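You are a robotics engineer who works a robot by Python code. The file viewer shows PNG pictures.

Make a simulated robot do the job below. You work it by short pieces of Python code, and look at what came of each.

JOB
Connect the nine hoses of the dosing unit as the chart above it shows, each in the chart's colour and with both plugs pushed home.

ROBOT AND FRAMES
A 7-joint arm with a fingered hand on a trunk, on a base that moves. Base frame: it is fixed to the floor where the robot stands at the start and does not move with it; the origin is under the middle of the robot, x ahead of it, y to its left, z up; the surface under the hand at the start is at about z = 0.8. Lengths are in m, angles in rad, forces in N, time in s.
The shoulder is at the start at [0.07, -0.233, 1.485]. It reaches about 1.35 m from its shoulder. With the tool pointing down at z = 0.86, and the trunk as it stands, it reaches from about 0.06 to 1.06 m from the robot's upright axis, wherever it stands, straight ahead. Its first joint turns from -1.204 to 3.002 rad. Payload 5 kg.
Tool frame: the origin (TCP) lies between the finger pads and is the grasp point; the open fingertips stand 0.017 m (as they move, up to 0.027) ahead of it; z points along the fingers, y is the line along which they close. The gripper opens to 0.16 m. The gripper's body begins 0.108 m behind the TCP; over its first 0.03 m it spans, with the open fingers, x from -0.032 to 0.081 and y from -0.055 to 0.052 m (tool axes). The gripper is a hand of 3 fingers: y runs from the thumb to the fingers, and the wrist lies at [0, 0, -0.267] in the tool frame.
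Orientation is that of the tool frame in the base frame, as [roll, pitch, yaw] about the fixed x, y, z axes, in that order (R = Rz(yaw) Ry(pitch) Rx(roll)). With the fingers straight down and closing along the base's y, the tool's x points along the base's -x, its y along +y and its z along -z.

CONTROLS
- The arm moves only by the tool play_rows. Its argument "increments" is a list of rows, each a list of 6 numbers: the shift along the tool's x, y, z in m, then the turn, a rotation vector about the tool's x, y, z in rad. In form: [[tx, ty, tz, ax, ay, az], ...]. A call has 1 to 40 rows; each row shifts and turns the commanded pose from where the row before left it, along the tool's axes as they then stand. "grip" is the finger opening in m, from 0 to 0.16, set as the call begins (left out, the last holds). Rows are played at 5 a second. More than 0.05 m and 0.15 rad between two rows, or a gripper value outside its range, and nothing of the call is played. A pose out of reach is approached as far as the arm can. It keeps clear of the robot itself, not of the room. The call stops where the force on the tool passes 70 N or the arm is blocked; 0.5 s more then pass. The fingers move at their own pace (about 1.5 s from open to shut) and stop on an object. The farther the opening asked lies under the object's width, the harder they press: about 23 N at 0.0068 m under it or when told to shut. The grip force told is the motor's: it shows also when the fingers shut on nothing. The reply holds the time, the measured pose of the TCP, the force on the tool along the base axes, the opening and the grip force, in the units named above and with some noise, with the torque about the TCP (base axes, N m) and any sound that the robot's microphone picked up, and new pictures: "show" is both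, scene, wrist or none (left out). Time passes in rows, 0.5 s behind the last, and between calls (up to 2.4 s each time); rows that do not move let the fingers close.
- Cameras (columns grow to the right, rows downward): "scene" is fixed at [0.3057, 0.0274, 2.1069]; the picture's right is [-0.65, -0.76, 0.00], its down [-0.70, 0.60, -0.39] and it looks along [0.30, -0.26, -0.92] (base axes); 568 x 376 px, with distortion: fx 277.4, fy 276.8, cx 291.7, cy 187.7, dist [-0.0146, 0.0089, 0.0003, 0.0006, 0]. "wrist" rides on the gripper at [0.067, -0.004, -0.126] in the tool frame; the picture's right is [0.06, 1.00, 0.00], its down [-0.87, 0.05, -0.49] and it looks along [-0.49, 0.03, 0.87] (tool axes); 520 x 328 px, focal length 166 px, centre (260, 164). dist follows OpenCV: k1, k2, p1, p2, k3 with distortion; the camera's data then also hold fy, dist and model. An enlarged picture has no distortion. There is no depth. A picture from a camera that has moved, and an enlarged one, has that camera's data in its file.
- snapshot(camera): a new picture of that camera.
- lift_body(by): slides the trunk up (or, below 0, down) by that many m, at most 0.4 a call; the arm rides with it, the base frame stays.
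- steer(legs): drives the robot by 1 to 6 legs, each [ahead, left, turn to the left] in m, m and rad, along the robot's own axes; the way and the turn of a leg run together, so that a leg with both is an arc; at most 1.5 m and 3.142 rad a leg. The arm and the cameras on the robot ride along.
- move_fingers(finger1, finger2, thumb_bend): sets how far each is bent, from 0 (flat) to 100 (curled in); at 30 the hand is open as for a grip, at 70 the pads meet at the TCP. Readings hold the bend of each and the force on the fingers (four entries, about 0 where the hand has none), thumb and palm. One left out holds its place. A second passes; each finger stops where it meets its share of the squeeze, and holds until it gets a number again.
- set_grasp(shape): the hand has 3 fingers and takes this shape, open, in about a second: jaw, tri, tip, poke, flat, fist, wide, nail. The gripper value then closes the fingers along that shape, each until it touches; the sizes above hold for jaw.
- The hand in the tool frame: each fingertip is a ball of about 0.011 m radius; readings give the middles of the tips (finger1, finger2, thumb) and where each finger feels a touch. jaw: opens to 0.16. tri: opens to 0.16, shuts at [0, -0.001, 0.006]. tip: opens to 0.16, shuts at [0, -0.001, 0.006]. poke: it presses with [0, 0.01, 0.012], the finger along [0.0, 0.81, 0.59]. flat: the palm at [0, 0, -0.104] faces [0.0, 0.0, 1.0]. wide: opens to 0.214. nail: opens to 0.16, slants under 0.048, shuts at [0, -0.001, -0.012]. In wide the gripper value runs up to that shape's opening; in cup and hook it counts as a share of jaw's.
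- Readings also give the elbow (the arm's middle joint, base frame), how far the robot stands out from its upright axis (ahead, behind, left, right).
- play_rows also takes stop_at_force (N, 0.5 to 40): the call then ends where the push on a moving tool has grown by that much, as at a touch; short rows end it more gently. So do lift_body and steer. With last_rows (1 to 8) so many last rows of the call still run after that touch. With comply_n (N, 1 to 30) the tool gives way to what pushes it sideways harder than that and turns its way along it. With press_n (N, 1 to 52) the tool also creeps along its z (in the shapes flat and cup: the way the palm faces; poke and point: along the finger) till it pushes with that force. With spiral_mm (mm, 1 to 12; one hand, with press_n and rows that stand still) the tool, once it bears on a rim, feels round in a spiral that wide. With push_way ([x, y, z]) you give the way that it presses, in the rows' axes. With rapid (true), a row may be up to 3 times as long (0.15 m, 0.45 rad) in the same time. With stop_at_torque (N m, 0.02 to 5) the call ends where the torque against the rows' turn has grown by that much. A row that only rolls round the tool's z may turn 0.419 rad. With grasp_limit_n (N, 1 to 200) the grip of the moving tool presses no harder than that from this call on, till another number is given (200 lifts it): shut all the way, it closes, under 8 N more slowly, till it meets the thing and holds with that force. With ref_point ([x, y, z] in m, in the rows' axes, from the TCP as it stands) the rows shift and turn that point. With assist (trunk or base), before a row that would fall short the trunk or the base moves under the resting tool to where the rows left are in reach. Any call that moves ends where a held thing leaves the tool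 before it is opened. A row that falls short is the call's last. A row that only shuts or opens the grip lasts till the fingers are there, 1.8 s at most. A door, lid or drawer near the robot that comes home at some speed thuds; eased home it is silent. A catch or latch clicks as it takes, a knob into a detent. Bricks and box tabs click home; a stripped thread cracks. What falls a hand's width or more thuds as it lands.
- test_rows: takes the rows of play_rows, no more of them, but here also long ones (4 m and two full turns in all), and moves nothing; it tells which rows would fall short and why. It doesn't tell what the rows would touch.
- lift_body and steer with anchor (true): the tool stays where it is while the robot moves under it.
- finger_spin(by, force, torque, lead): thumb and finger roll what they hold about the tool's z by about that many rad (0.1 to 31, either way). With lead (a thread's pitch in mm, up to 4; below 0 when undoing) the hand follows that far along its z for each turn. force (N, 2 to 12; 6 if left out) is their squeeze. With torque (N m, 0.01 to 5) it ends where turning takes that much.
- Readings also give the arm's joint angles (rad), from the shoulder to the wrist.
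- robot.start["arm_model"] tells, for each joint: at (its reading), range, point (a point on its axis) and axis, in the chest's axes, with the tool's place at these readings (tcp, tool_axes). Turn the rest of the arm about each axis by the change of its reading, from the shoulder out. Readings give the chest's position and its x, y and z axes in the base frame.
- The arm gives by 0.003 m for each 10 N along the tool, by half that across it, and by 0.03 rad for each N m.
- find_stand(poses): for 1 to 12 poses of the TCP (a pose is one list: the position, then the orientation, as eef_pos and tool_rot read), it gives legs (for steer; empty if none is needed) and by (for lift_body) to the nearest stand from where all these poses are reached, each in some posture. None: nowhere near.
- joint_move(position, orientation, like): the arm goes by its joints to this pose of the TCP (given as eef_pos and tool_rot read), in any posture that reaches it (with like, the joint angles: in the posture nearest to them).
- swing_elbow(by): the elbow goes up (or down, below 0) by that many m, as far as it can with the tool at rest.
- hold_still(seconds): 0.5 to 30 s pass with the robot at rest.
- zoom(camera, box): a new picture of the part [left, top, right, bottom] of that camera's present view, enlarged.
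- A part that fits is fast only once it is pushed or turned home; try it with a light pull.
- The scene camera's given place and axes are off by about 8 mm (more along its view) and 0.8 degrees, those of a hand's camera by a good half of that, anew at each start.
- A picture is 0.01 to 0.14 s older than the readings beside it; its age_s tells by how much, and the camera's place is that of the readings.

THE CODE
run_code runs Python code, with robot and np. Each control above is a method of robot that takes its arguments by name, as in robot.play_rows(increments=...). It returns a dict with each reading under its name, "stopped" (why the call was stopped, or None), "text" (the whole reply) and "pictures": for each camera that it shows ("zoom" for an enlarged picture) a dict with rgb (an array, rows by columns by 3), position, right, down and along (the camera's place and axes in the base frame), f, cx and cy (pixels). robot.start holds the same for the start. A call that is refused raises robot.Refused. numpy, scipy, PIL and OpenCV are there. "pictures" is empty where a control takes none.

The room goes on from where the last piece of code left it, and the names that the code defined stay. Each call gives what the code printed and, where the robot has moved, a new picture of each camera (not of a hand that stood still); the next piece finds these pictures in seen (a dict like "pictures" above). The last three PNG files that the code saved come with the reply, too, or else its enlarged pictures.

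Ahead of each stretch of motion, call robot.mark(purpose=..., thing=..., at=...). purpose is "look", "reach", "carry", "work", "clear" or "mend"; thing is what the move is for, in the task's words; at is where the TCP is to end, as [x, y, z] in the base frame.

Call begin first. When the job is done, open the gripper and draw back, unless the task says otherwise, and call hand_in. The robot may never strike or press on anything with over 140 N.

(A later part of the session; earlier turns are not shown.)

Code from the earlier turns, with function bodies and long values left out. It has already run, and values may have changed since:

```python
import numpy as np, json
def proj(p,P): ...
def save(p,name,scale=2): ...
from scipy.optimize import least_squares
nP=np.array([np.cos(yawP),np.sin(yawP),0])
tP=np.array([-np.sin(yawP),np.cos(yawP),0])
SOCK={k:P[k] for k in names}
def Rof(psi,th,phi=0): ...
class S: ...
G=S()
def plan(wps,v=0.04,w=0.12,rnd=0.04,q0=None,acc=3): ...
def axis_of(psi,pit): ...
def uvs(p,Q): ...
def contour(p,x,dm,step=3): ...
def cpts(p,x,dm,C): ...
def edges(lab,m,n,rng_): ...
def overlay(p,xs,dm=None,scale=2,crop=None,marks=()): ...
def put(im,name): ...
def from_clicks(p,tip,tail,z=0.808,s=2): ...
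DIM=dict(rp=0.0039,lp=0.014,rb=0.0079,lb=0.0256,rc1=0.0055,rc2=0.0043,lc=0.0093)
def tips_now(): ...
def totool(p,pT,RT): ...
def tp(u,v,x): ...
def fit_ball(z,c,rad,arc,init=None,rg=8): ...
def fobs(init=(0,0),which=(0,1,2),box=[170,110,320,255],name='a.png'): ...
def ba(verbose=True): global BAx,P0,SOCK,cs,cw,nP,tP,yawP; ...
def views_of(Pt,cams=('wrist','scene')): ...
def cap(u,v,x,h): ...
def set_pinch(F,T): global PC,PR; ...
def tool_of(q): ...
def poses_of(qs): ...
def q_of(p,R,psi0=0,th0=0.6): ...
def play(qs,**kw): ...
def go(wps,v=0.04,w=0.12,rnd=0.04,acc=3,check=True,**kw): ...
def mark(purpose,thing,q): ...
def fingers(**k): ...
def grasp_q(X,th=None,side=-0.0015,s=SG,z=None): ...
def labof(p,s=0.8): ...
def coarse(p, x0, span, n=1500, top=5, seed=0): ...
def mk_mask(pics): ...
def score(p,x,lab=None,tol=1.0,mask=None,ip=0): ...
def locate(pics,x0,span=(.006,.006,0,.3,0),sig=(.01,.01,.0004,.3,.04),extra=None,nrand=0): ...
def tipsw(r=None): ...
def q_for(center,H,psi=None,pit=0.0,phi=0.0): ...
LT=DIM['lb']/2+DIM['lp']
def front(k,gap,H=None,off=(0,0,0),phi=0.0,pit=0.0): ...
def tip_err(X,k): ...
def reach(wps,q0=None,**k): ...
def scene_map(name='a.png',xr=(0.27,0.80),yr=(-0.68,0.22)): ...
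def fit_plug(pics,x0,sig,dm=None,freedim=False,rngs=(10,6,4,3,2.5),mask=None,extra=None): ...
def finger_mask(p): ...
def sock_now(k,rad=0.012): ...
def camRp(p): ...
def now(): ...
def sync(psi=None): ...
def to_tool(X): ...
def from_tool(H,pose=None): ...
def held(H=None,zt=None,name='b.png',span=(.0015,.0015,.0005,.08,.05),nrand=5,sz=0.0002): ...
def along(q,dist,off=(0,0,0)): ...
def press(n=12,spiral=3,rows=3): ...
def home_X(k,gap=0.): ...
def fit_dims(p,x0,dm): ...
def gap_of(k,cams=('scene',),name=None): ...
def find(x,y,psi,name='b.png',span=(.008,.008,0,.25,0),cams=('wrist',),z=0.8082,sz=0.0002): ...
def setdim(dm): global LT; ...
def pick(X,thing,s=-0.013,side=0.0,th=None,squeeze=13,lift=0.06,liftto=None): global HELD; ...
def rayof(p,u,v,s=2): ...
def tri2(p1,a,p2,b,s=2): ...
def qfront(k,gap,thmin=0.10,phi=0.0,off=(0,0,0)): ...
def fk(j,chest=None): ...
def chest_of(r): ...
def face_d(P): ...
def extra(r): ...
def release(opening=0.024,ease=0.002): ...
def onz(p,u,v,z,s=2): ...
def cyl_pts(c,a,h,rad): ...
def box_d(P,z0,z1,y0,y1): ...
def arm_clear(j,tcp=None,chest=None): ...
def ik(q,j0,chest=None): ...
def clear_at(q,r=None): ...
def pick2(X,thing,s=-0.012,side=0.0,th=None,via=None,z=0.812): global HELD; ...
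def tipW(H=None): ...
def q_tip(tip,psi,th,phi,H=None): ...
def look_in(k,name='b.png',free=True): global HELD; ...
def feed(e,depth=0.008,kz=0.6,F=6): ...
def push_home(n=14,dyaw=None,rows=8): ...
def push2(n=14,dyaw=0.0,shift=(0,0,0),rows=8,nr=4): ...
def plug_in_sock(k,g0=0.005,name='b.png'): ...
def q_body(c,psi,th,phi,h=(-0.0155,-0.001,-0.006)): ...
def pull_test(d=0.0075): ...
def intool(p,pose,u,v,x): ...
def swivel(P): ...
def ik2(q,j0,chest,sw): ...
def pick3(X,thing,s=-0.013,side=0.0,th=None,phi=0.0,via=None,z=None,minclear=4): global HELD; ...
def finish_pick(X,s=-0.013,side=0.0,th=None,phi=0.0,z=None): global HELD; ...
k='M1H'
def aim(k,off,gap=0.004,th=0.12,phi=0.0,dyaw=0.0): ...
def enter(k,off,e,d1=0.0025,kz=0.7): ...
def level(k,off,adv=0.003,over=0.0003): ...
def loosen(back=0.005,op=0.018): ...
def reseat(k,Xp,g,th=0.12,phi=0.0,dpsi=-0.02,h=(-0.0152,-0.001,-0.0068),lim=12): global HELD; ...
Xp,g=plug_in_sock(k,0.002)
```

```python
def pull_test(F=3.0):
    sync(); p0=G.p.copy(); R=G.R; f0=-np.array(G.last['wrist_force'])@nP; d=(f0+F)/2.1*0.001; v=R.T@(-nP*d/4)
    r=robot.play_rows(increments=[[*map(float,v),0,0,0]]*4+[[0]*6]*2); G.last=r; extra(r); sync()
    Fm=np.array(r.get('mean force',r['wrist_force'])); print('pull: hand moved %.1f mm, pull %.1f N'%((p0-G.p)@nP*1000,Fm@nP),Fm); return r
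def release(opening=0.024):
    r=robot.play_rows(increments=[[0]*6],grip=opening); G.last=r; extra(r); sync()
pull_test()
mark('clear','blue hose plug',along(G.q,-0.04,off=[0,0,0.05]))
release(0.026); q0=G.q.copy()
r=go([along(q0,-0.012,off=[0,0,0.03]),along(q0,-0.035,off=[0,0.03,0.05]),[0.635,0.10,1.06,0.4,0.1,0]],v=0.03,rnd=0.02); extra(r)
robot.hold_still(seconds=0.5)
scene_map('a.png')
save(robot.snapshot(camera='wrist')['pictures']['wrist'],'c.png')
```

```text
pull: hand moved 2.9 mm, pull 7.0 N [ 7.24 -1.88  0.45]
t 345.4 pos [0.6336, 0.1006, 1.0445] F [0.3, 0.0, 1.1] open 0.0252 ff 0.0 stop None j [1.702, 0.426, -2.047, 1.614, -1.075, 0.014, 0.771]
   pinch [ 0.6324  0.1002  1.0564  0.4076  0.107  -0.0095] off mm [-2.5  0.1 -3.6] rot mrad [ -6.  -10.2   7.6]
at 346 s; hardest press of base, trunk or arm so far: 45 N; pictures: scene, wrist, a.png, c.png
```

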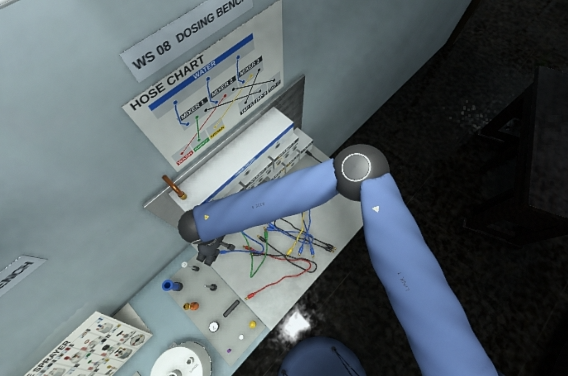

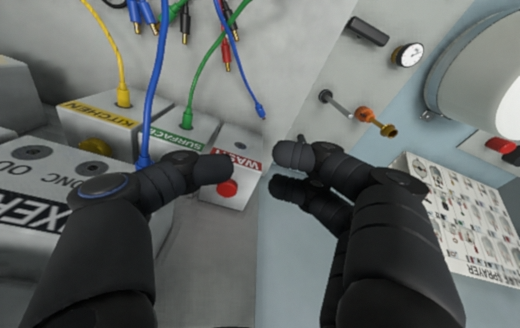

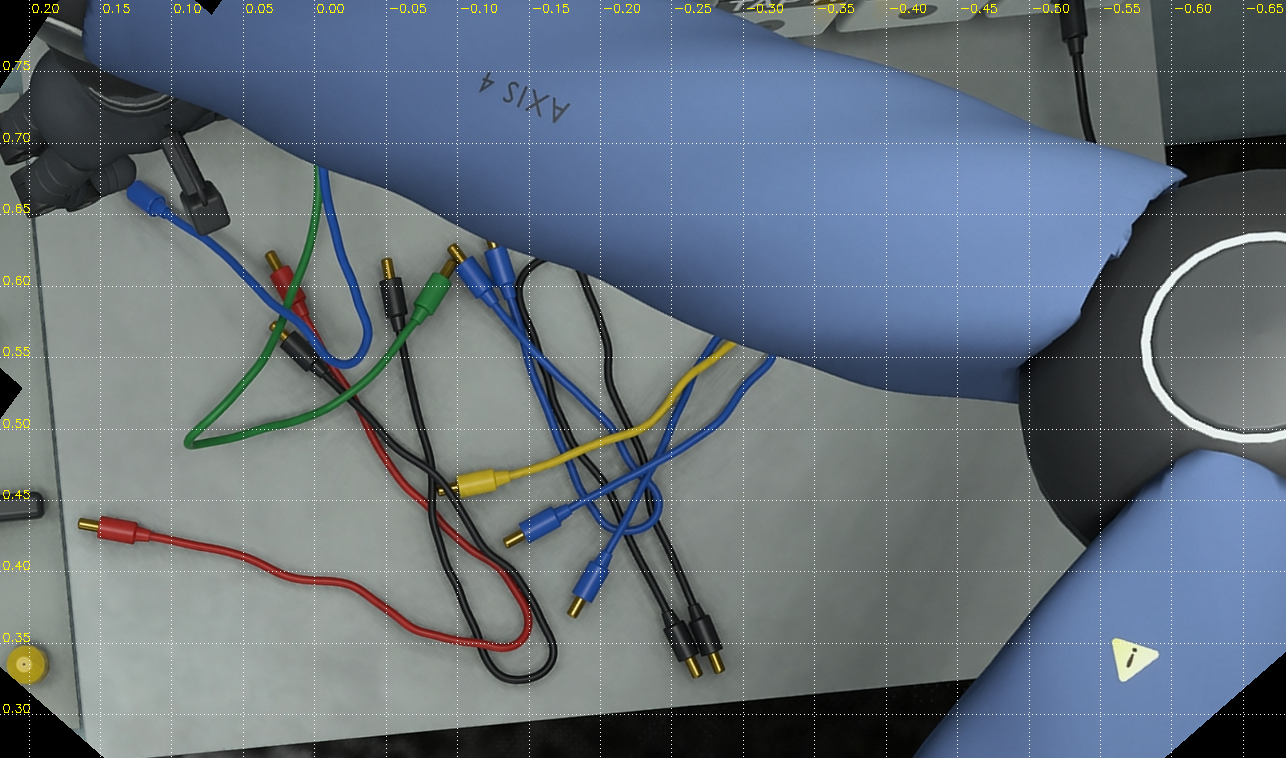

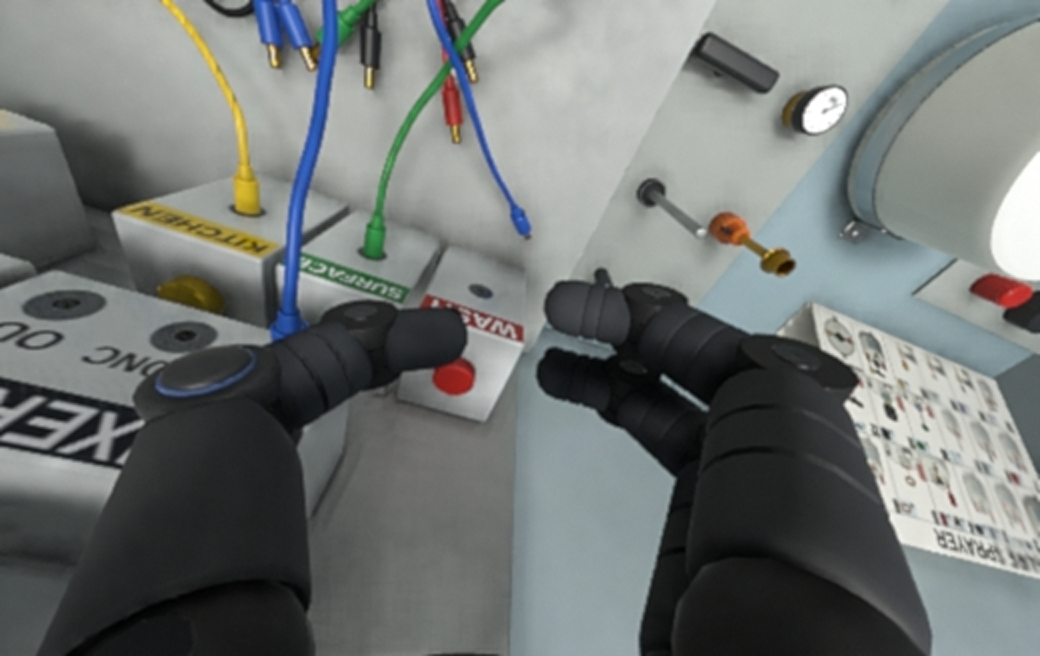

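```python
def find3(X0,cams=('wrist','scene'),span=(.008,.008,.008,.25,.25),name='b.png',nrand=30):
    X0=np.array(X0,float); V=views_of(X0[:3],cams); X,s=locate(V,X0,span=span,sig=(.02,.02,.02,.5,.5),nrand=nrand)
    print('plug',X.round(4),'score %.2f'%s,'tip',(X[:3]+axis_of(X[3],X[4])*LT).round(4))
    ims=[]
    for v in V:
        u,w=proj(v,X[:3])*3; u,w=int(u),int(w); im=np.pad(overlay(v,[X],scale=3),((300,300),(300,300),(0,0))); ims.append(im[w:w+600,u:u+600])
    put(np.hstack(ims),name); return X,s
X,s=find3([0.663,0.117,0.825,0.9,-0.7])
```

```text
plug [ 0.6627  0.1182  0.8053  0.8285 -0.5   ] score 0.76 tip [0.6786 0.1355 0.7925]
at 346 s; hardest press of base, trunk or arm so far: 45 N; pictures: b.png
```

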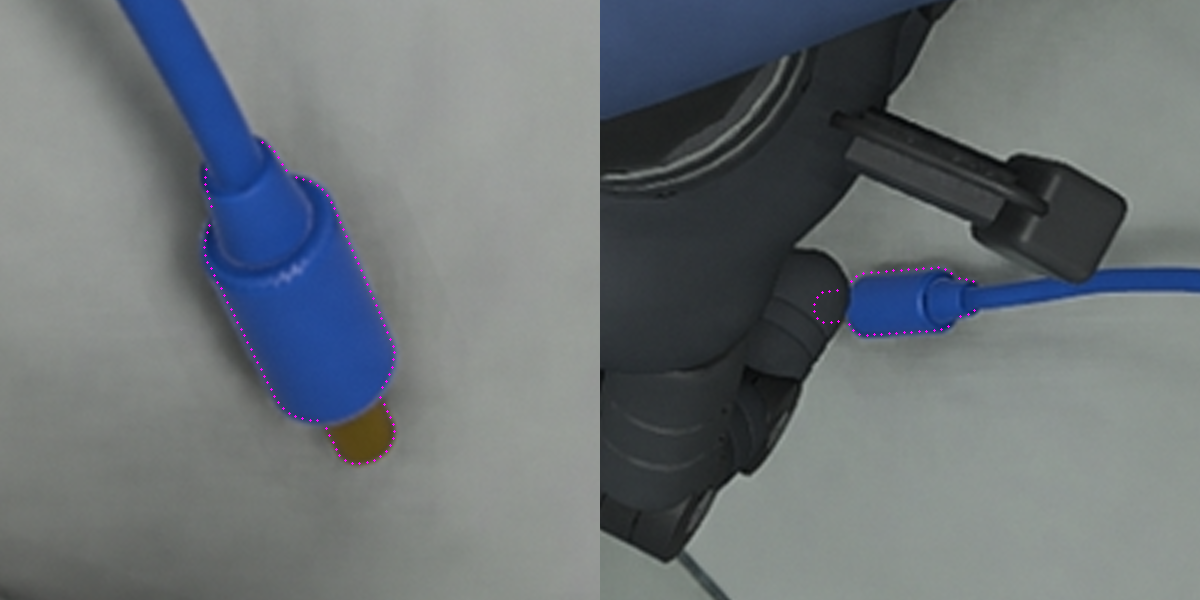

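```python
def find_tilt(X0,cams=('wrist',),span=(.004,.004,.004,.15,.15),name='b.png',nrand=20,zt=0.8):
    X0=np.array(X0,float); V=views_of(X0[:3],cams)
    ex=lambda x:[((x[2]+LT*np.sin(x[4])-DIM['rp']*np.cos(x[4])*0.85)-zt)/0.0003]
    X,s=locate(V,X0,span=span,sig=(.02,.02,.02,.5,.5),nrand=nrand,extra=ex)
    print('plug',X.round(4),'score %.2f'%s,'tip',(X[:3]+axis_of(X[3],X[4])*LT).round(4))
    ims=[]
    for v in V:
        u,w=proj(v,X[:3])*3; u,w=int(u),int(w); im=np.pad(overlay(v,[X],scale=3),((300,300),(300,300),(0,0))); ims.append(im[w:w+600,u:u+600])
    put(np.hstack(ims),name); return X,s
X,s=find_tilt([0.660,0.1175,0.8165,0.83,-0.5],cams=('wrist','scene'))
def grasp_air(X,th,phi,s=-0.012,dz=0.0,side=0.0):
    # thumb beside the point s of the plug's axis; heading such that the plug lies in the hand's mid plane
    a=axis_of(X[3],X[4]); psi=least_squares(lambda y:[Rof(y[0],th,phi)[:,1]@a],[X[3]]).x[0]; R=Rof(psi,th,phi)
    return np.r_[X[:3]+a*s-R[:,2]*dz+R[:,1]*side,psi,th,phi]
def hand_pts(q,op=0.026):
    p,R=tool_of(q); k=(op-0.012)*0.5; P=[]
    for sx,sg in((0,-1),(0.015,1),(-0.015,1)):
        ch=np.array([[0.018+k,-0.012],[0.0415+k,-0.021],[0.065+k*0.55,-0.056],[0.04,-0.11]])
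        for a,b,rr in zip(ch[:-1],ch[1:],(0.0115,0.0125,0.0135)):
            for t in np.linspace(0,1,6): c=a+(b-a)*t; P.append([sx,sg*c[0],c[1],rr])
    for z in(-0.115,-0.135,-0.155):
        for y in(-0.02,0,0.02): P.append([0,y,z,0.035])
    for z in(-0.18,-0.2,-0.22,-0.25): P.append([0,0,z,0.04])
    P.append([0.067,-0.004,-0.13,0.018]); P.append([0.045,-0.004,-0.15,0.012])
    P=np.array(P); return p+P[:,:3]@R.T,P[:,3]
def seg_d(C,a,b):
    a,b=np.array(a,float),np.array(b,float); t=np.clip((C-a)@(b-a)/((b-a)@(b-a)),0,1); return np.linalg.norm(C-a-np.outer(t,b-a),axis=1)
def boxes_d(C):
    d=-(C-SOCK['W1'])@nP; t=(C-SOCK['W1'])@tP+SOCK['W1'][1]; out=np.full(len(C),9.)
    for z0,z1,y0,y1 in((1.158,1.225,-0.42,0.125),(1.009,1.085,-0.44,0.05),(0.8,0.965,-0.142,0.152),(0.865,0.935,-0.545,-0.25)):
        e=np.stack([d,np.maximum(z0-C[:,2],C[:,2]-z1),np.maximum(y0-t,t-y1)],1); out=np.minimum(out,np.linalg.norm(np.maximum(e,0),axis=1)+np.minimum(e.max(1),0))
    return out
DONE=['TC','SURF','KIT','M1H']
def hand_clear(q,op=0.026):
    C,rr=hand_pts(q,op); o={'unit':(boxes_d(C)-rr).min(),'table':(C[:,2]-0.8-rr).min(),
      'rods':min((seg_d(C,[0.675,0.25,0.8],[0.675,0.25,0.97])-rr-0.012).min(),(seg_d(C,[0.565,0.24,0.8],[0.565,0.24,0.94])-rr-0.006).min())}
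    pl=[((np.minimum(seg_d(C,SOCK[k],SOCK[k]-nP*0.022)-0.008,seg_d(C,SOCK[k],SOCK[k]-nP*0.035)-0.005)-rr).min(),k) for k in DONE]; o['plug '+min(pl)[1]]=min(pl)[0]
    return {k:round(float(v)*1000,1) for k,v in o.items()}
for th,phi in((-0.15,-0.25),(-0.2,-0.3),(-0.25,-0.3),(-0.1,-0.2)):
    q=grasp_air(X,th,phi); print(q.round(3),hand_clear(q),{k:float(v) for k,v in clear_at(q).items()},'in hand',(Rof(*q[3:]).T@axis_of(X[3],X[4])).round(2))
```

```text
plug [ 0.6596  0.1167  0.8163  0.8262 -0.5291] score 0.56 tip [0.6753 0.1337 0.8028]
[ 0.653  0.109  0.822  0.976 -0.15  -0.25 ] {'unit': -0.4, 'table': 2.5, 'rods': 54.8, 'plug SURF': 58.5} {'j5': 61.3, 'fore': 69.2, 'l56': 75.2, 'j6': 92.2, 'l7': 96.3} in hand [-0.92 -0.    0.39]
[ 0.653  0.109  0.822  1.008 -0.2   -0.3  ] {'unit': -0.4, 'table': 0.7, 'rods': 46.0, 'plug SURF': 63.5} {'j5': 73.3, 'fore': 85.6, 'l56': 92.5, 'j6': 100.0, 'l7': 106.4} in hand [-0.94 -0.    0.35]
[ 0.653  0.109  0.822  1.008 -0.25  -0.3  ] {'unit': -1.8, 'table': -0.0, 'rods': 36.7, 'plug SURF': 65.1} {'j5': 76.8, 'fore': 90.0, 'l56': 97.5, 'j6': 98.1, 'l7': 108.9} in hand [-0.95  0.    0.3 ]
[ 0.653  0.109  0.822  0.945 -0.1   -0.2  ] {'unit': -0.2, 'table': 4.5, 'rods': 60.6, 'plug SURF': 53.7} {'j5': 54.0, 'fore': 54.2, 'l56': 60.1, 'j6': 84.4, 'l7': 86.5} in hand [-0.9   0.    0.43]
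at 346 s; hardest press of base, trunk or arm so far: 45 N; pictures: b.png
```

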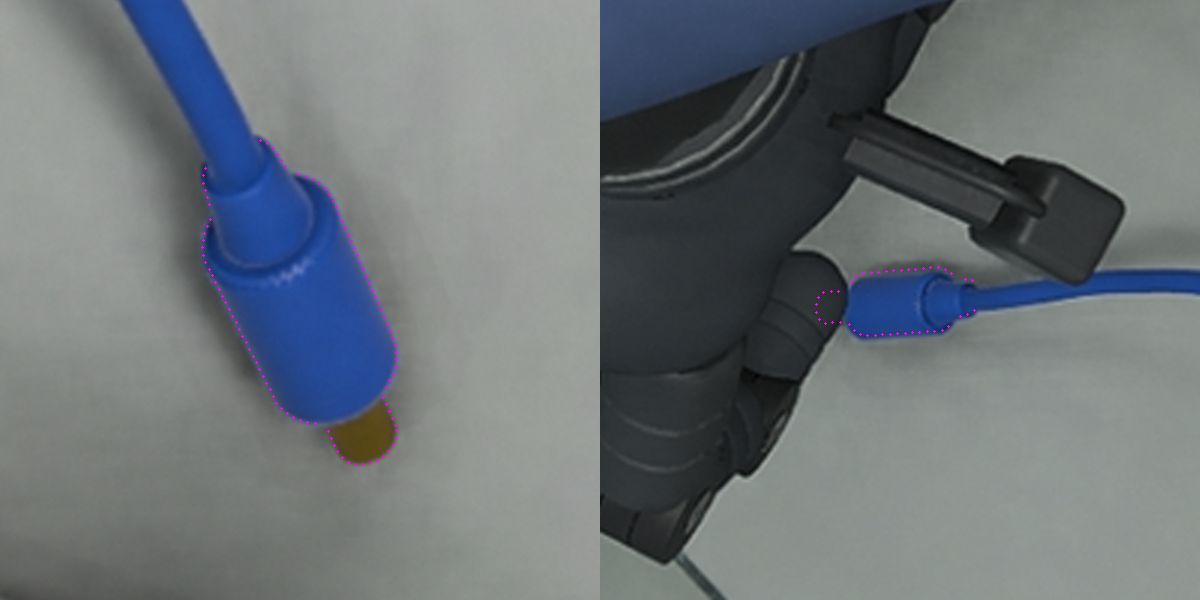

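```python
q=grasp_air(X,-0.2,-0.2,s=-0.012,dz=0.001,side=0.002); q[3]-=0.06
print(q.round(3),hand_clear(q,0.022),{k:float(v) for k,v in clear_at(q).items()})
R=Rof(*q[3:]); qh=q+np.r_[-R[:,2]*0.04+[-0.012,0,0],0,0,0]; qv=np.array([0.625,0.115,0.96,0.7,-0.05,-0.12])
sync(); qs=plan([qv,qh],v=0.03,w=0.1); print([min(hand_clear(a,0.022).values()) for a in qs])
mark('reach','blue hose, second plug',q)
r=go([qv,qh],v=0.03,w=0.1,grip=0.022); extra(r); G.last=robot.play_rows(increments=[[0]*6])
X,s=find_tilt(X)
save(robot.snapshot(camera='wrist')['pictures']['wrist'],'c.png')
```

```text
[ 0.651  0.11   0.823  0.885 -0.2   -0.2  ] {'unit': 1.2, 'table': 4.0, 'rods': 45.9, 'plug SURF': 56.3} {'j5': 46.8, 'fore': 60.0, 'l56': 65.0, 'j6': 76.7, 'l7': 91.5}
[51.0, 45.0, 36.5, 37.0, 40.3, 26.8, 19.4, 15.1, 13.0]
t 348.2 pos [0.6378, 0.1196, 0.8478] F [-0.6, -0.2, 0.1] open 0.0205 ff 0.1 stop None j [1.471, 0.079, -2.243, 1.173, -1.148, 0.017, 0.288]
   pinch [ 0.6375  0.1229  0.8593  0.8874 -0.2019 -0.1956] off mm [-0.5  1.4 -2.1] rot mrad [1.3 4.6 1.9]
plug [ 0.66    0.1177  0.8164  0.8339 -0.5313] score 0.92 tip [0.6755 0.1348 0.8029]
at 349 s; hardest press of base, trunk or arm so far: 45 N; pictures: scene, wrist, b.png, c.png
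```

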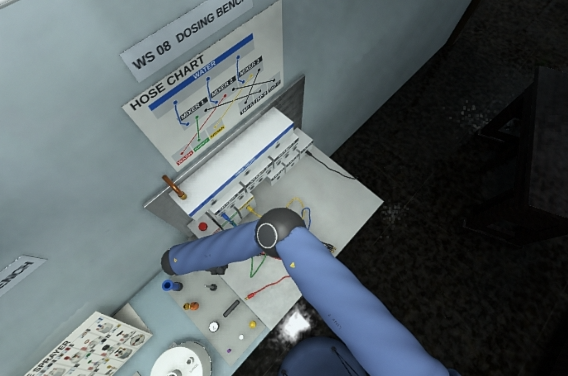

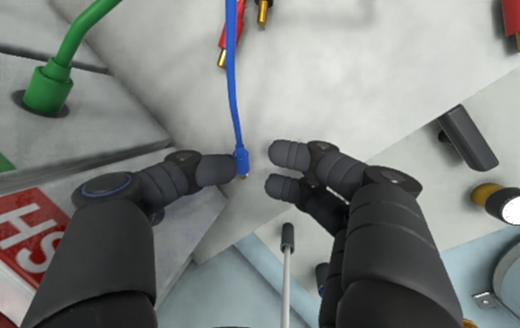

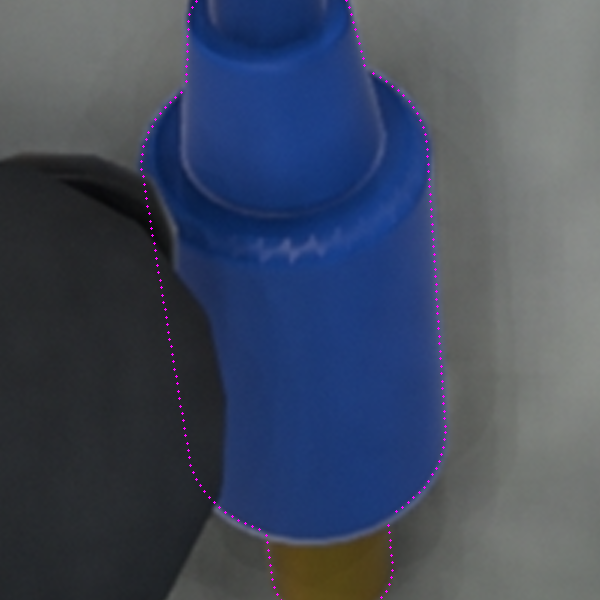

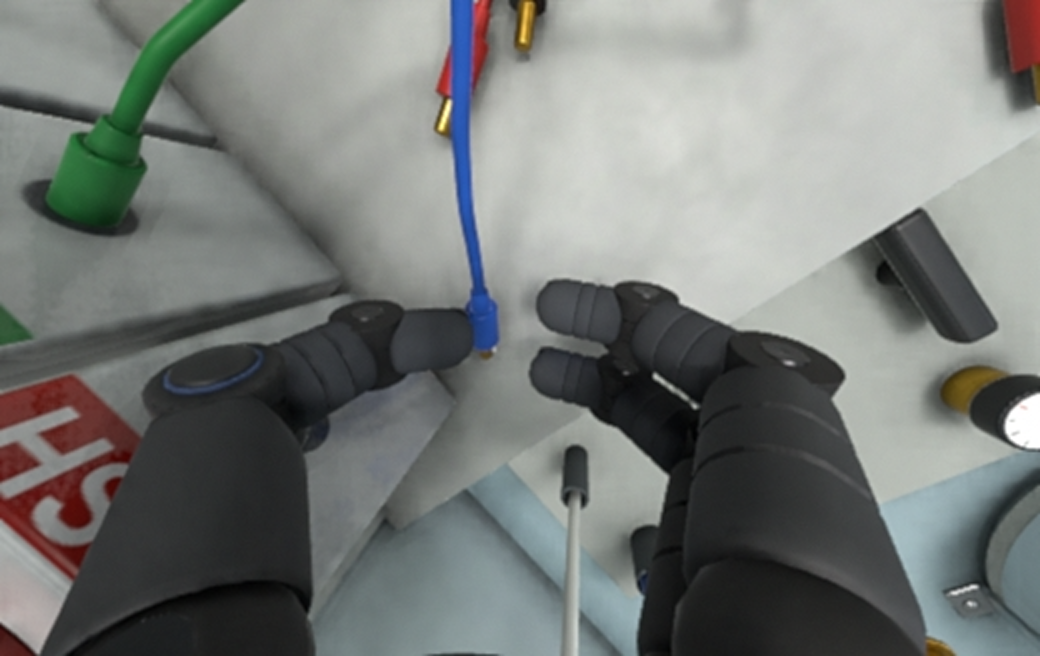

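```python
def settle(q,tol=0.0012,**kw):
    sync(); d=q[:3]-G.q[:3]
    if np.linalg.norm(d)>tol:
        r=robot.play_rows(increments=[[*map(float,G.R.T@d),0,0,0]],**kw); G.last=r; extra(r); sync()
    print('settled, off',((G.q-q)[:3]*1000).round(1))
q=grasp_air(X,-0.2,-0.2,s=-0.0115,dz=0.001,side=0.001); q[3]-=0.05; R=Rof(*q[3:]); print(hand_clear(q,0.021))
sync(); r=go([q+np.r_[-R[:,2]*0.02,0,0,0],q+np.r_[-R[:,2]*0.004,0,0,0]],v=0.01,rnd=0.008,acc=2,check=False); extra(r); tipsw()
settle(q); tipsw()
print('plug in tool',(to_tool(X)[0]*1000).round(1))
r=robot.play_rows(increments=[[0]*6],grip=0.0,grasp_limit_n=6); G.last=r; tipsw(); extra(r)
HELD,sc=held(to_tool(X),span=(.003,.003,.003,.2,.2),nrand=15,sz=0.004); sync()
```

```text
{'unit': -0.8, 'table': 4.1, 'rods': 45.3, 'plug SURF': 57.9}
t 350.0 pos [0.6523, 0.1091, 0.814] F [-5.0, -0.8, 2.6] open 0.0207 ff 0.1 stop None j [1.408, 0.082, -2.21, 1.089, -1.145, -0.038, 0.213]
   pinch [ 0.6518  0.1125  0.8255  0.8959 -0.1924 -0.2137] off mm [-0.4  0.1 -1.3] rot mrad [ -2.7 -15.3  -5.8]
  F [-5.0, -0.8, 2.6] forces [0.0, 0.0, 5.4] ff 0.1 tips [[0.0157, 0.0213, -0.0112], [-0.0149, 0.0208, -0.0107], [-0.0008, -0.022, -0.0129]] 
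  world [[0.6254, 0.1136, 0.8232], [0.6456, 0.1358, 0.8171], [0.669, 0.0999, 0.8309]] touch [None, None, [0.7154, 0.0839, 0.8808]] t 350.0
settled, off [-0.3 -0.6 -0.4]
  F [-7.4, -0.1, 2.7] forces [0.1, 0.1, 7.2] ff 0.2 tips [[0.0157, 0.0213, -0.0112], [-0.0149, 0.0208, -0.0107], [-0.0006, -0.0229, -0.0126]] 
  world [[0.6248, 0.1128, 0.8177], [0.6451, 0.135, 0.8117], [0.6689, 0.0981, 0.8255]] touch [None, None, [0.7142, 0.0834, 0.8754]] t 350.6
plug in tool [-11.4  -0.3  -7.7]
  F [-4.8, 0.0, -0.2] forces [0.7, 0.2, 5.1] ff 6.0 tips [[0.0151, 0.0103, -0.0108], [-0.0154, 0.0169, -0.0122], [-0.0001, -0.0185, -0.0137]] 
  world [[0.6352, 0.1056, 0.8191], [0.6496, 0.1327, 0.8132], [0.6669, 0.1002, 0.8248]] touch [[0.643, 0.1058, 0.8261], None, [0.7158, 0.0845, 0.8739]] t 351.7
held [ 0.6588  0.116   0.8207  0.6022 -0.6553] score 0.88 in tool mm [ -8.6   0.5 -12.5] [-0.87  -0.102  0.482]
at 352 s; hardest press of base, trunk or arm so far: 45 N; pictures: scene, wrist, b.png
```

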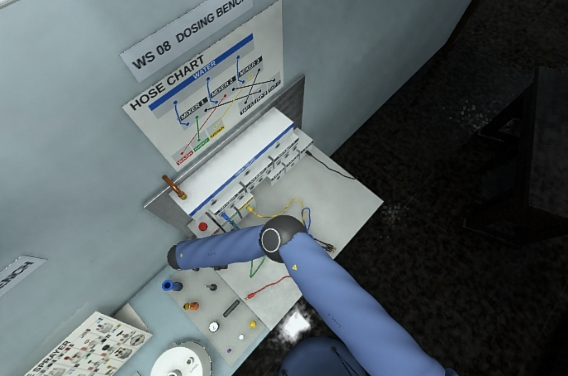

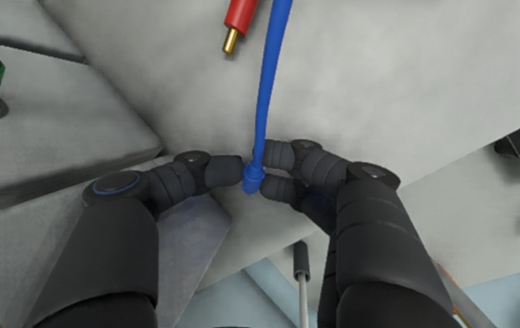

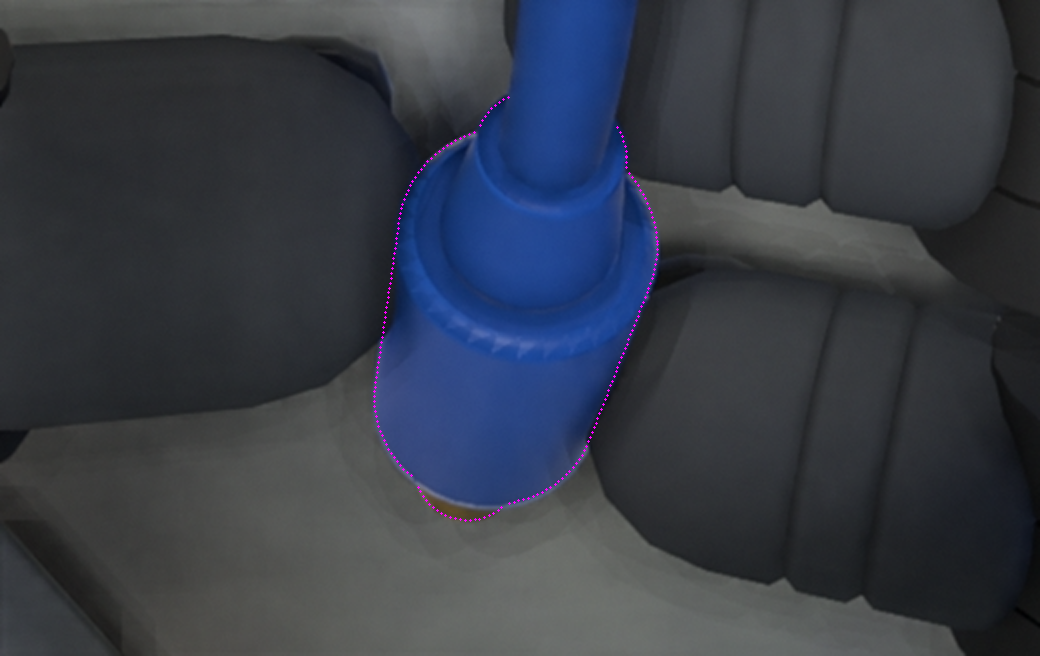

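```python
sync(); mark('carry','blue hose plug to WATER 1',qfront('W1',0.0))
r=go([G.q+np.r_[-nP*0.005,0,0,0]],v=0.003,acc=1,check=False,grip=0.0,grasp_limit_n=12); tipsw()
r=go([G.q+np.r_[-nP*0.006+[0,0,0.018],0,0,0]],v=0.005,acc=2,check=False); tipsw(); extra(r)
HELD,sc=held(HELD,span=(.003,.003,.003,.2,.2),nrand=15,sz=0.004); sync()
```

```text
t 352.9 pos [0.6492, 0.1073, 0.8077] F [-0.8, 0.8, 1.7] open 0.0069 ff 8.7 stop None j [1.393, 0.087, -2.19, 1.079, -1.157, -0.047, 0.194]
   pinch [ 0.6488  0.1106  0.8192  0.9036 -0.2002 -0.2036] off mm [ 0.2  1.9 -2.8] rot mrad [0.4 4.  3.4]
  F [-0.8, 0.8, 1.7] forces [2.2, 5.2, 7.4] ff 8.7 tips [[0.015, 0.0081, -0.0123], [-0.0149, 0.0159, -0.012], [0.0003, -0.016, -0.0146]] 
  world [[0.633, 0.1045, 0.8208], [0.6461, 0.1314, 0.8131], [0.6608, 0.1015, 0.825]] touch [[0.639, 0.107, 0.8267], [0.6519, 0.125, 0.8148], [0.6545, 0.1089, 0.8219]] t 352.9
t 354.6 pos [0.6431, 0.1069, 0.8269] F [-0.3, -0.3, -1.1] open 0.0059 ff 8.2 stop None j [1.417, 0.108, -2.176, 1.136, -1.178, -0.058, 0.218]
   pinch [ 0.6427  0.1103  0.8384  0.9    -0.2022 -0.2035] off mm [ 0.   2.1 -1.6] rot mrad [-1.1  5.3 -0.6]
  F [-0.3, -0.3, -1.1] forces [1.5, 4.7, 5.9] ff 8.2 tips [[0.0151, 0.0073, -0.0116], [-0.0149, 0.0159, -0.012], [0.0003, -0.016, -0.0146]] 
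  world [[0.6275, 0.1034, 0.8395], [0.6401, 0.131, 0.8323], [0.6547, 0.101, 0.8442]] touch [[0.633, 0.108, 0.845], [0.6456, 0.1255, 0.8338], [0.6485, 0.1083, 0.841]] t 354.6
held [ 0.6466  0.1166  0.8406  0.5123 -0.7436] score 0.93 in tool mm [ -7.8   0.4 -14. ] [-0.812 -0.139  0.568]
at 355 s; hardest press of base, trunk or arm so far: 45 N; pictures: scene, wrist, b.png
```

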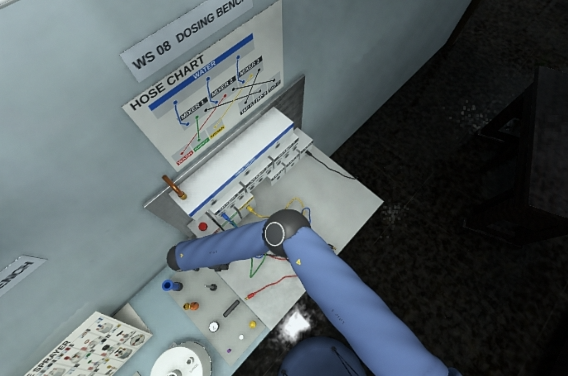

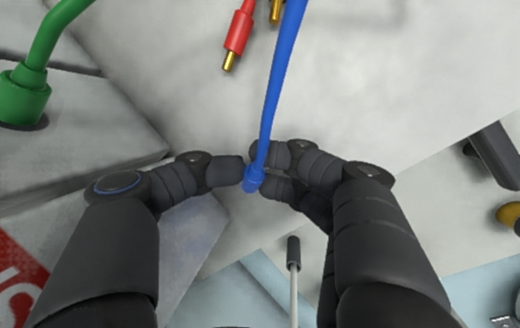

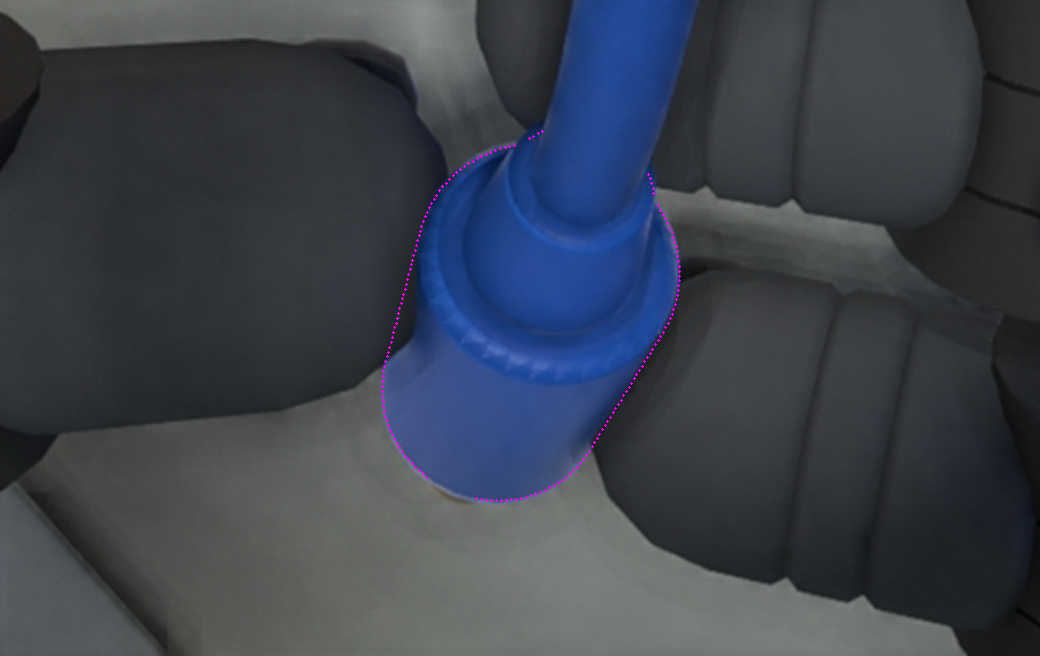

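```python
k='W1'; sync(); qf=front(k,0.025); print(qf.round(3),hand_clear(qf,0.012))
wps=[[0.625,0.11,0.93,0.7,0.05,-0.12],[0.61,0.085,1.10,0.4,0.42,-0.03],along(qf,-0.02),qf]
print([min(hand_clear(a,0.012).values()) for a in plan(wps,v=0.028,w=0.1,rnd=0.03)])
r=go(wps,v=0.028,w=0.1,rnd=0.03); tipsw(); extra(r)
G.last=robot.play_rows(increments=[[0]*6])
HELD,sc=held(HELD,span=(.003,.003,.003,.2,.25),nrand=15,sz=0.002,name='a.png')
OFF,e,inl=look_in(k)
save(robot.snapshot(camera='wrist')['pictures']['wrist'],'c.png')
```

```text
[0.666 0.008 1.166 0.234 0.61  0.   ] {'unit': 35.8, 'table': 346.2, 'rods': 261.2, 'plug M1H': 119.8}
[14.3, 20.2, 29.4, 39.4, 43.3, 34.8, 40.0, 52.7, 64.3, 79.9, 85.7, 77.9, 67.0, 57.8, 44.9, 35.8]
t 358.3 pos [0.6731, 0.0087, 1.154] F [0.2, 0.5, -1.5] open 0.0044 ff 8.3 stop None j [1.655, 0.785, -1.852, 1.913, -0.918, -0.476, 0.77]
   pinch [0.6664 0.0071 1.1638 0.2316 0.609  0.0029] off mm [ 0.7 -1.  -2.5] rot mrad [ 2.5  2.  -2.6]
  F [0.2, 0.5, -1.5] forces [1.8, 6.8, 7.1] ff 8.3 tips [[0.0151, 0.0073, -0.0116], [-0.0149, 0.0159, -0.012], [-0.0007, -0.0147, -0.0147]] 
  world [[0.6529, 0.0114, 1.1549], [0.6747, 0.0254, 1.1724], [0.6689, -0.0074, 1.1664]] touch [[0.6533, 0.0104, 1.1631], [0.6756, 0.0181, 1.1716], [0.6681, 0.0023, 1.167]] t 358.3
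held [0.6711 0.008  1.1685 0.0322 0.0478] score 0.95 in tool mm [ -8.8   0.9 -12.5] [-0.831 -0.197  0.52 ]
held [0.6713 0.008  1.1685 0.0331 0.0466] score 0.95 in tool mm [ -8.9   0.9 -12.4] [-0.83  -0.196  0.521]
tip rel socket mm: in -24.7 left -3.4 up -2.8 | yaw -0.062 pitch 0.047
socket seen: left -1.8 up -1.4  r 12.1 inl 0.78
  tip rel SEEN socket: in -24.7 left -1.7 up -1.3
at 359 s; hardest press of base, trunk or arm so far: 45 N; pictures: scene, wrist, a.png, b.png, c.png
```

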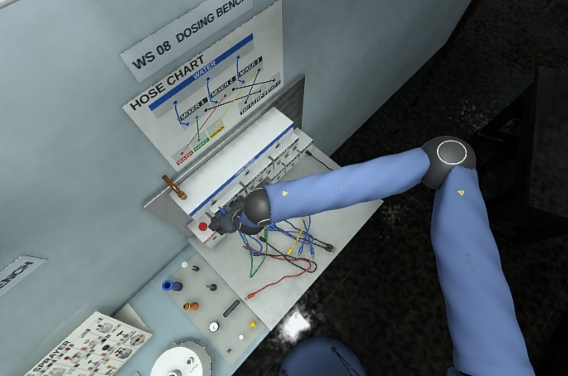

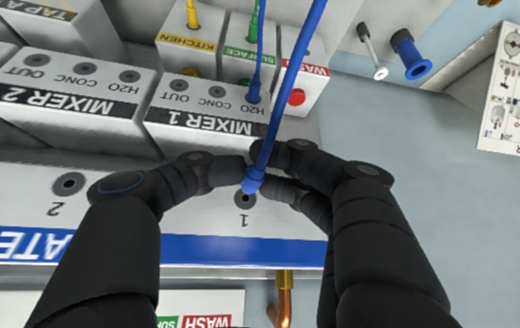

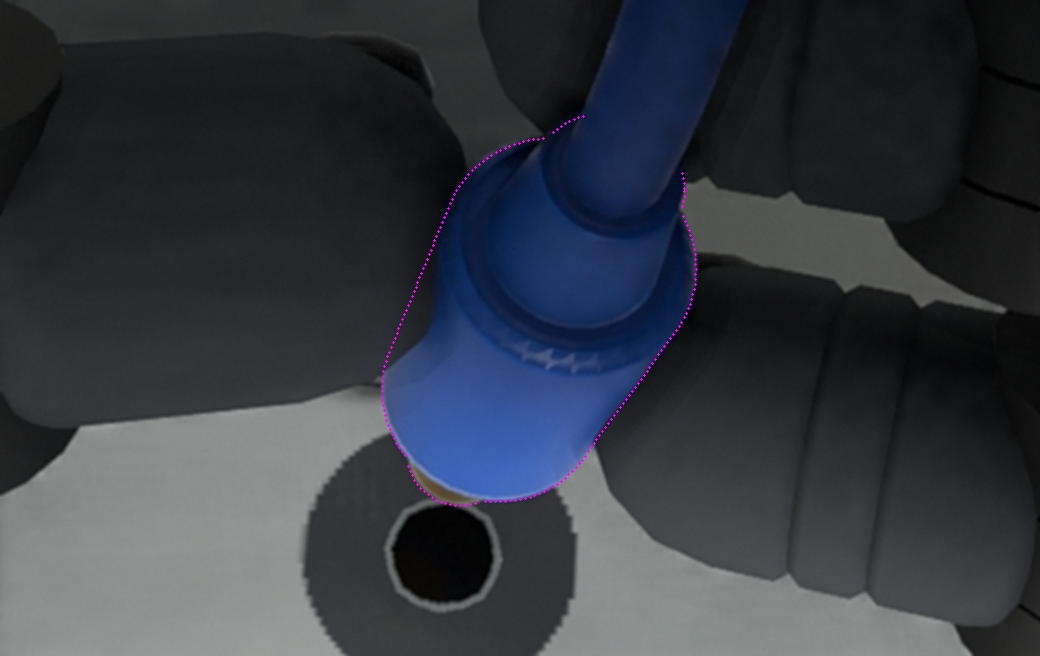

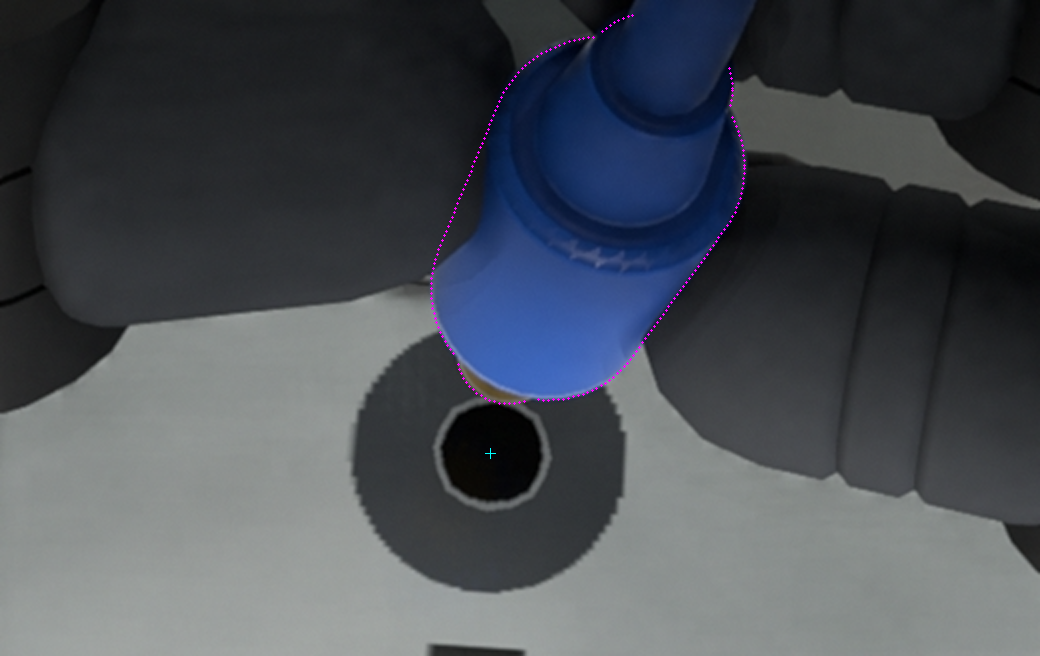

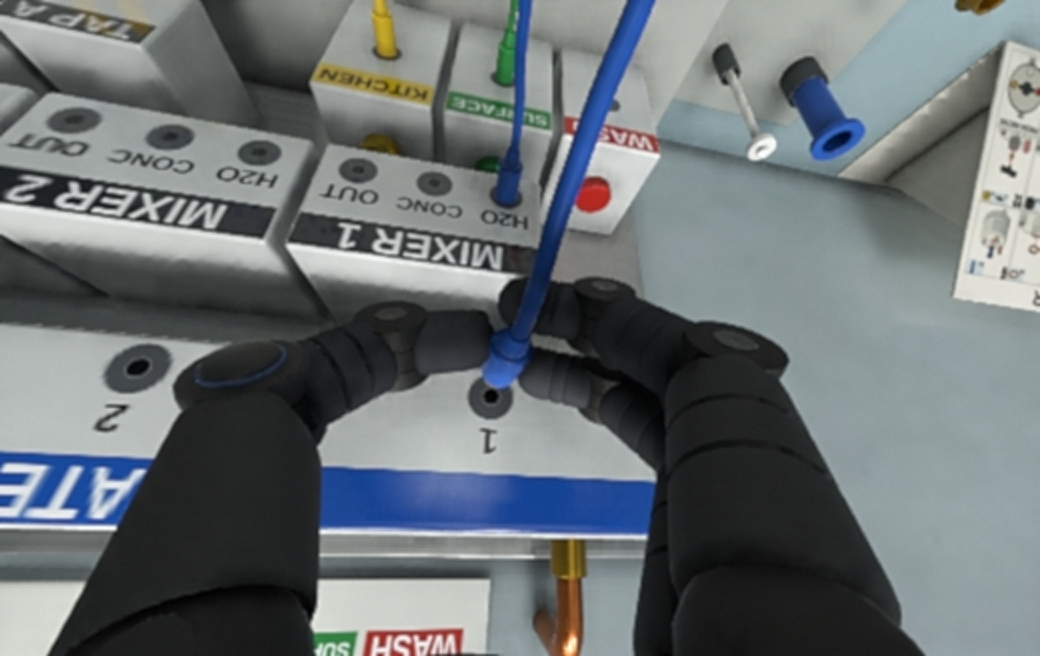

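```python
SOCK['W1']=SOCK['W1'].copy(); OFFW=OFF.copy()
OFF,e,inl=aim(k,OFFW,0.005,th=0.565)
```

```text
aim [0.684  0.0069 1.1658 0.293  0.565  0.    ] plug pitch 0.004 {'j5': np.float64(233.2), 'fore': np.float64(255.5), 'l56': np.float64(195.1), 'j6': np.float64(174.9), 'l7': np.float64(112.3)}
t 359.8 pos [0.6898, 0.0111, 1.1561] F [-0.1, -0.6, 0.0] open 0.0043 ff 8.1 stop None j [1.66, 0.766, -1.843, 1.85, -0.923, -0.389, 0.684]
   pinch [ 0.6836  0.0092  1.1662  0.2966  0.572  -0.0047] off mm [-0.4  2.3  0.5] rot mrad [-2.5 -8.1  3.6]
held [0.6888 0.0129 1.1721 0.1016 0.0077] score 0.95 in tool mm [ -8.9   0.8 -12.5] [-0.829 -0.195  0.524]
tip rel socket mm: in -6.7 left 1.6 up -0.2 | yaw 0.006 pitch 0.008
socket seen: left 0.4 up -0.3  r 12.2 inl 0.61
  tip rel SEEN socket: in -6.7 left 1.2 up 0.1
at 360 s; hardest press of base, trunk or arm so far: 45 N; pictures: scene, wrist, b.png
```

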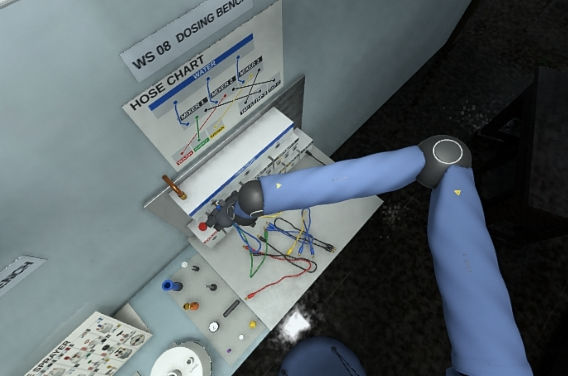

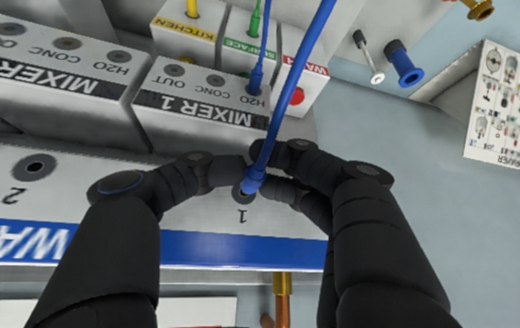

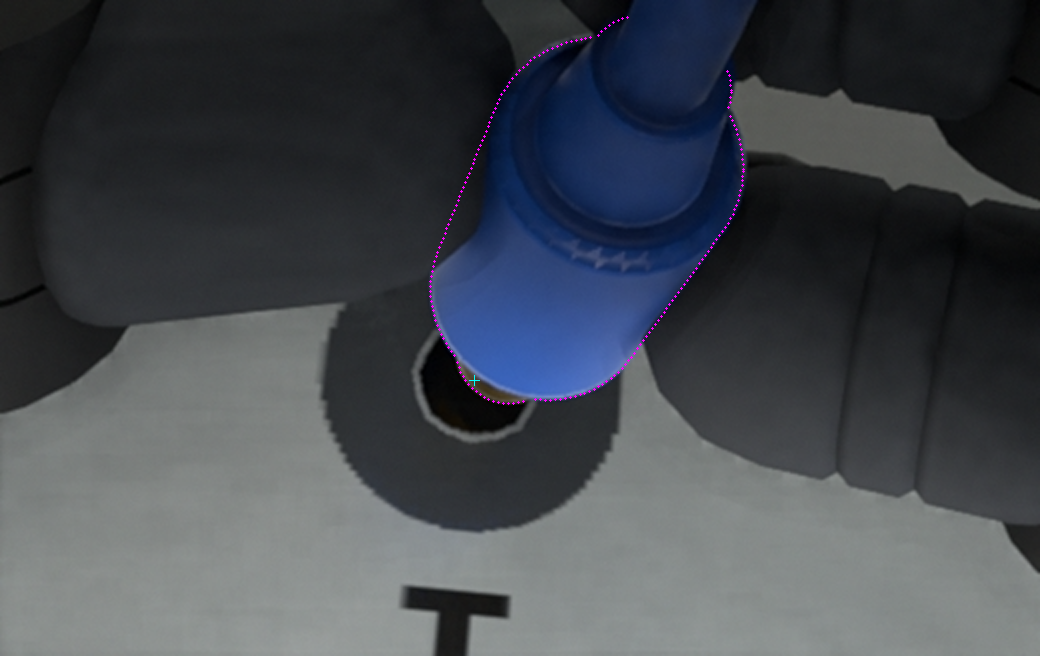

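```python
def feed2(k,e,depth=0.009,kz=0.8,F=8,rise=0.0):
    sync(); t0=tipW(); c=-(e@tP)*tP-np.array([0,0,e[2]*kz]); d=-(e@nP)
    ss=[min(d*0.35,0.002),d*0.7,d+0.001]+list(np.linspace(d+0.001,d+depth+0.003,5)[1:]); up=[0,0,0,0,rise*.35,rise*.7,rise]
    qs=[q_tip(t0+c+nP*s+[0,0,u],*G.q[3:]) for s,u in zip(ss,up)]
    r=play(np.array(qs),stop_at_force=F); extra(r); tipsw(); sync(); dd=tipW()-t0
    print('fed: tip in %.1f left %.1f up %.1f'%((dd@nP-d)*1000,(dd+e)@tP*1000,(dd+e)[2]*1000)); return dd@nP-d
mark('work','blue hose plug into WATER 1',along(G.q,0.02))
din=feed2(k,e,depth=0.008)
Xp,g=plug_in_sock(k,0.014-din)
```

```text
t 361.9 pos [0.7062, 0.0115, 1.157] F [-6.2, -0.2, -0.7] open 0.0049 ff 12.0 stop None j [1.672, 0.749, -1.855, 1.812, -0.909, -0.365, 0.668]
   pinch [ 0.7     0.0096  1.1671  0.2976  0.572  -0.003 ] off mm [ 0.2 -0.8  0.3] rot mrad [-0.5 -1.5  0.3]
  F [-6.2, -0.2, -0.7] forces [2.1, 9.9, 11.2] ff 12.0 tips [[0.0148, 0.0069, -0.0134], [-0.0149, 0.0159, -0.012], [-0.0003, -0.0141, -0.0155]] 
  world [[0.6853, 0.0123, 1.1602], [0.7073, 0.0285, 1.1751], [0.7025, -0.0043, 1.1702]] touch [[0.6871, 0.0122, 1.1688], [0.7078, 0.0201, 1.1746], [0.7024, 0.0041, 1.1708]] t 361.9
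fed: tip in 9.2 left -1.3 up 1.2
W1 gap 1.7 mm yaw -0.027 pitch 0.038 score 0.93 in tool [-11.1   1.4  -9.7] [-0.838 -0.23   0.496]
at 362 s; hardest press of base, trunk or arm so far: 45 N; pictures: scene, wrist, b.png
```

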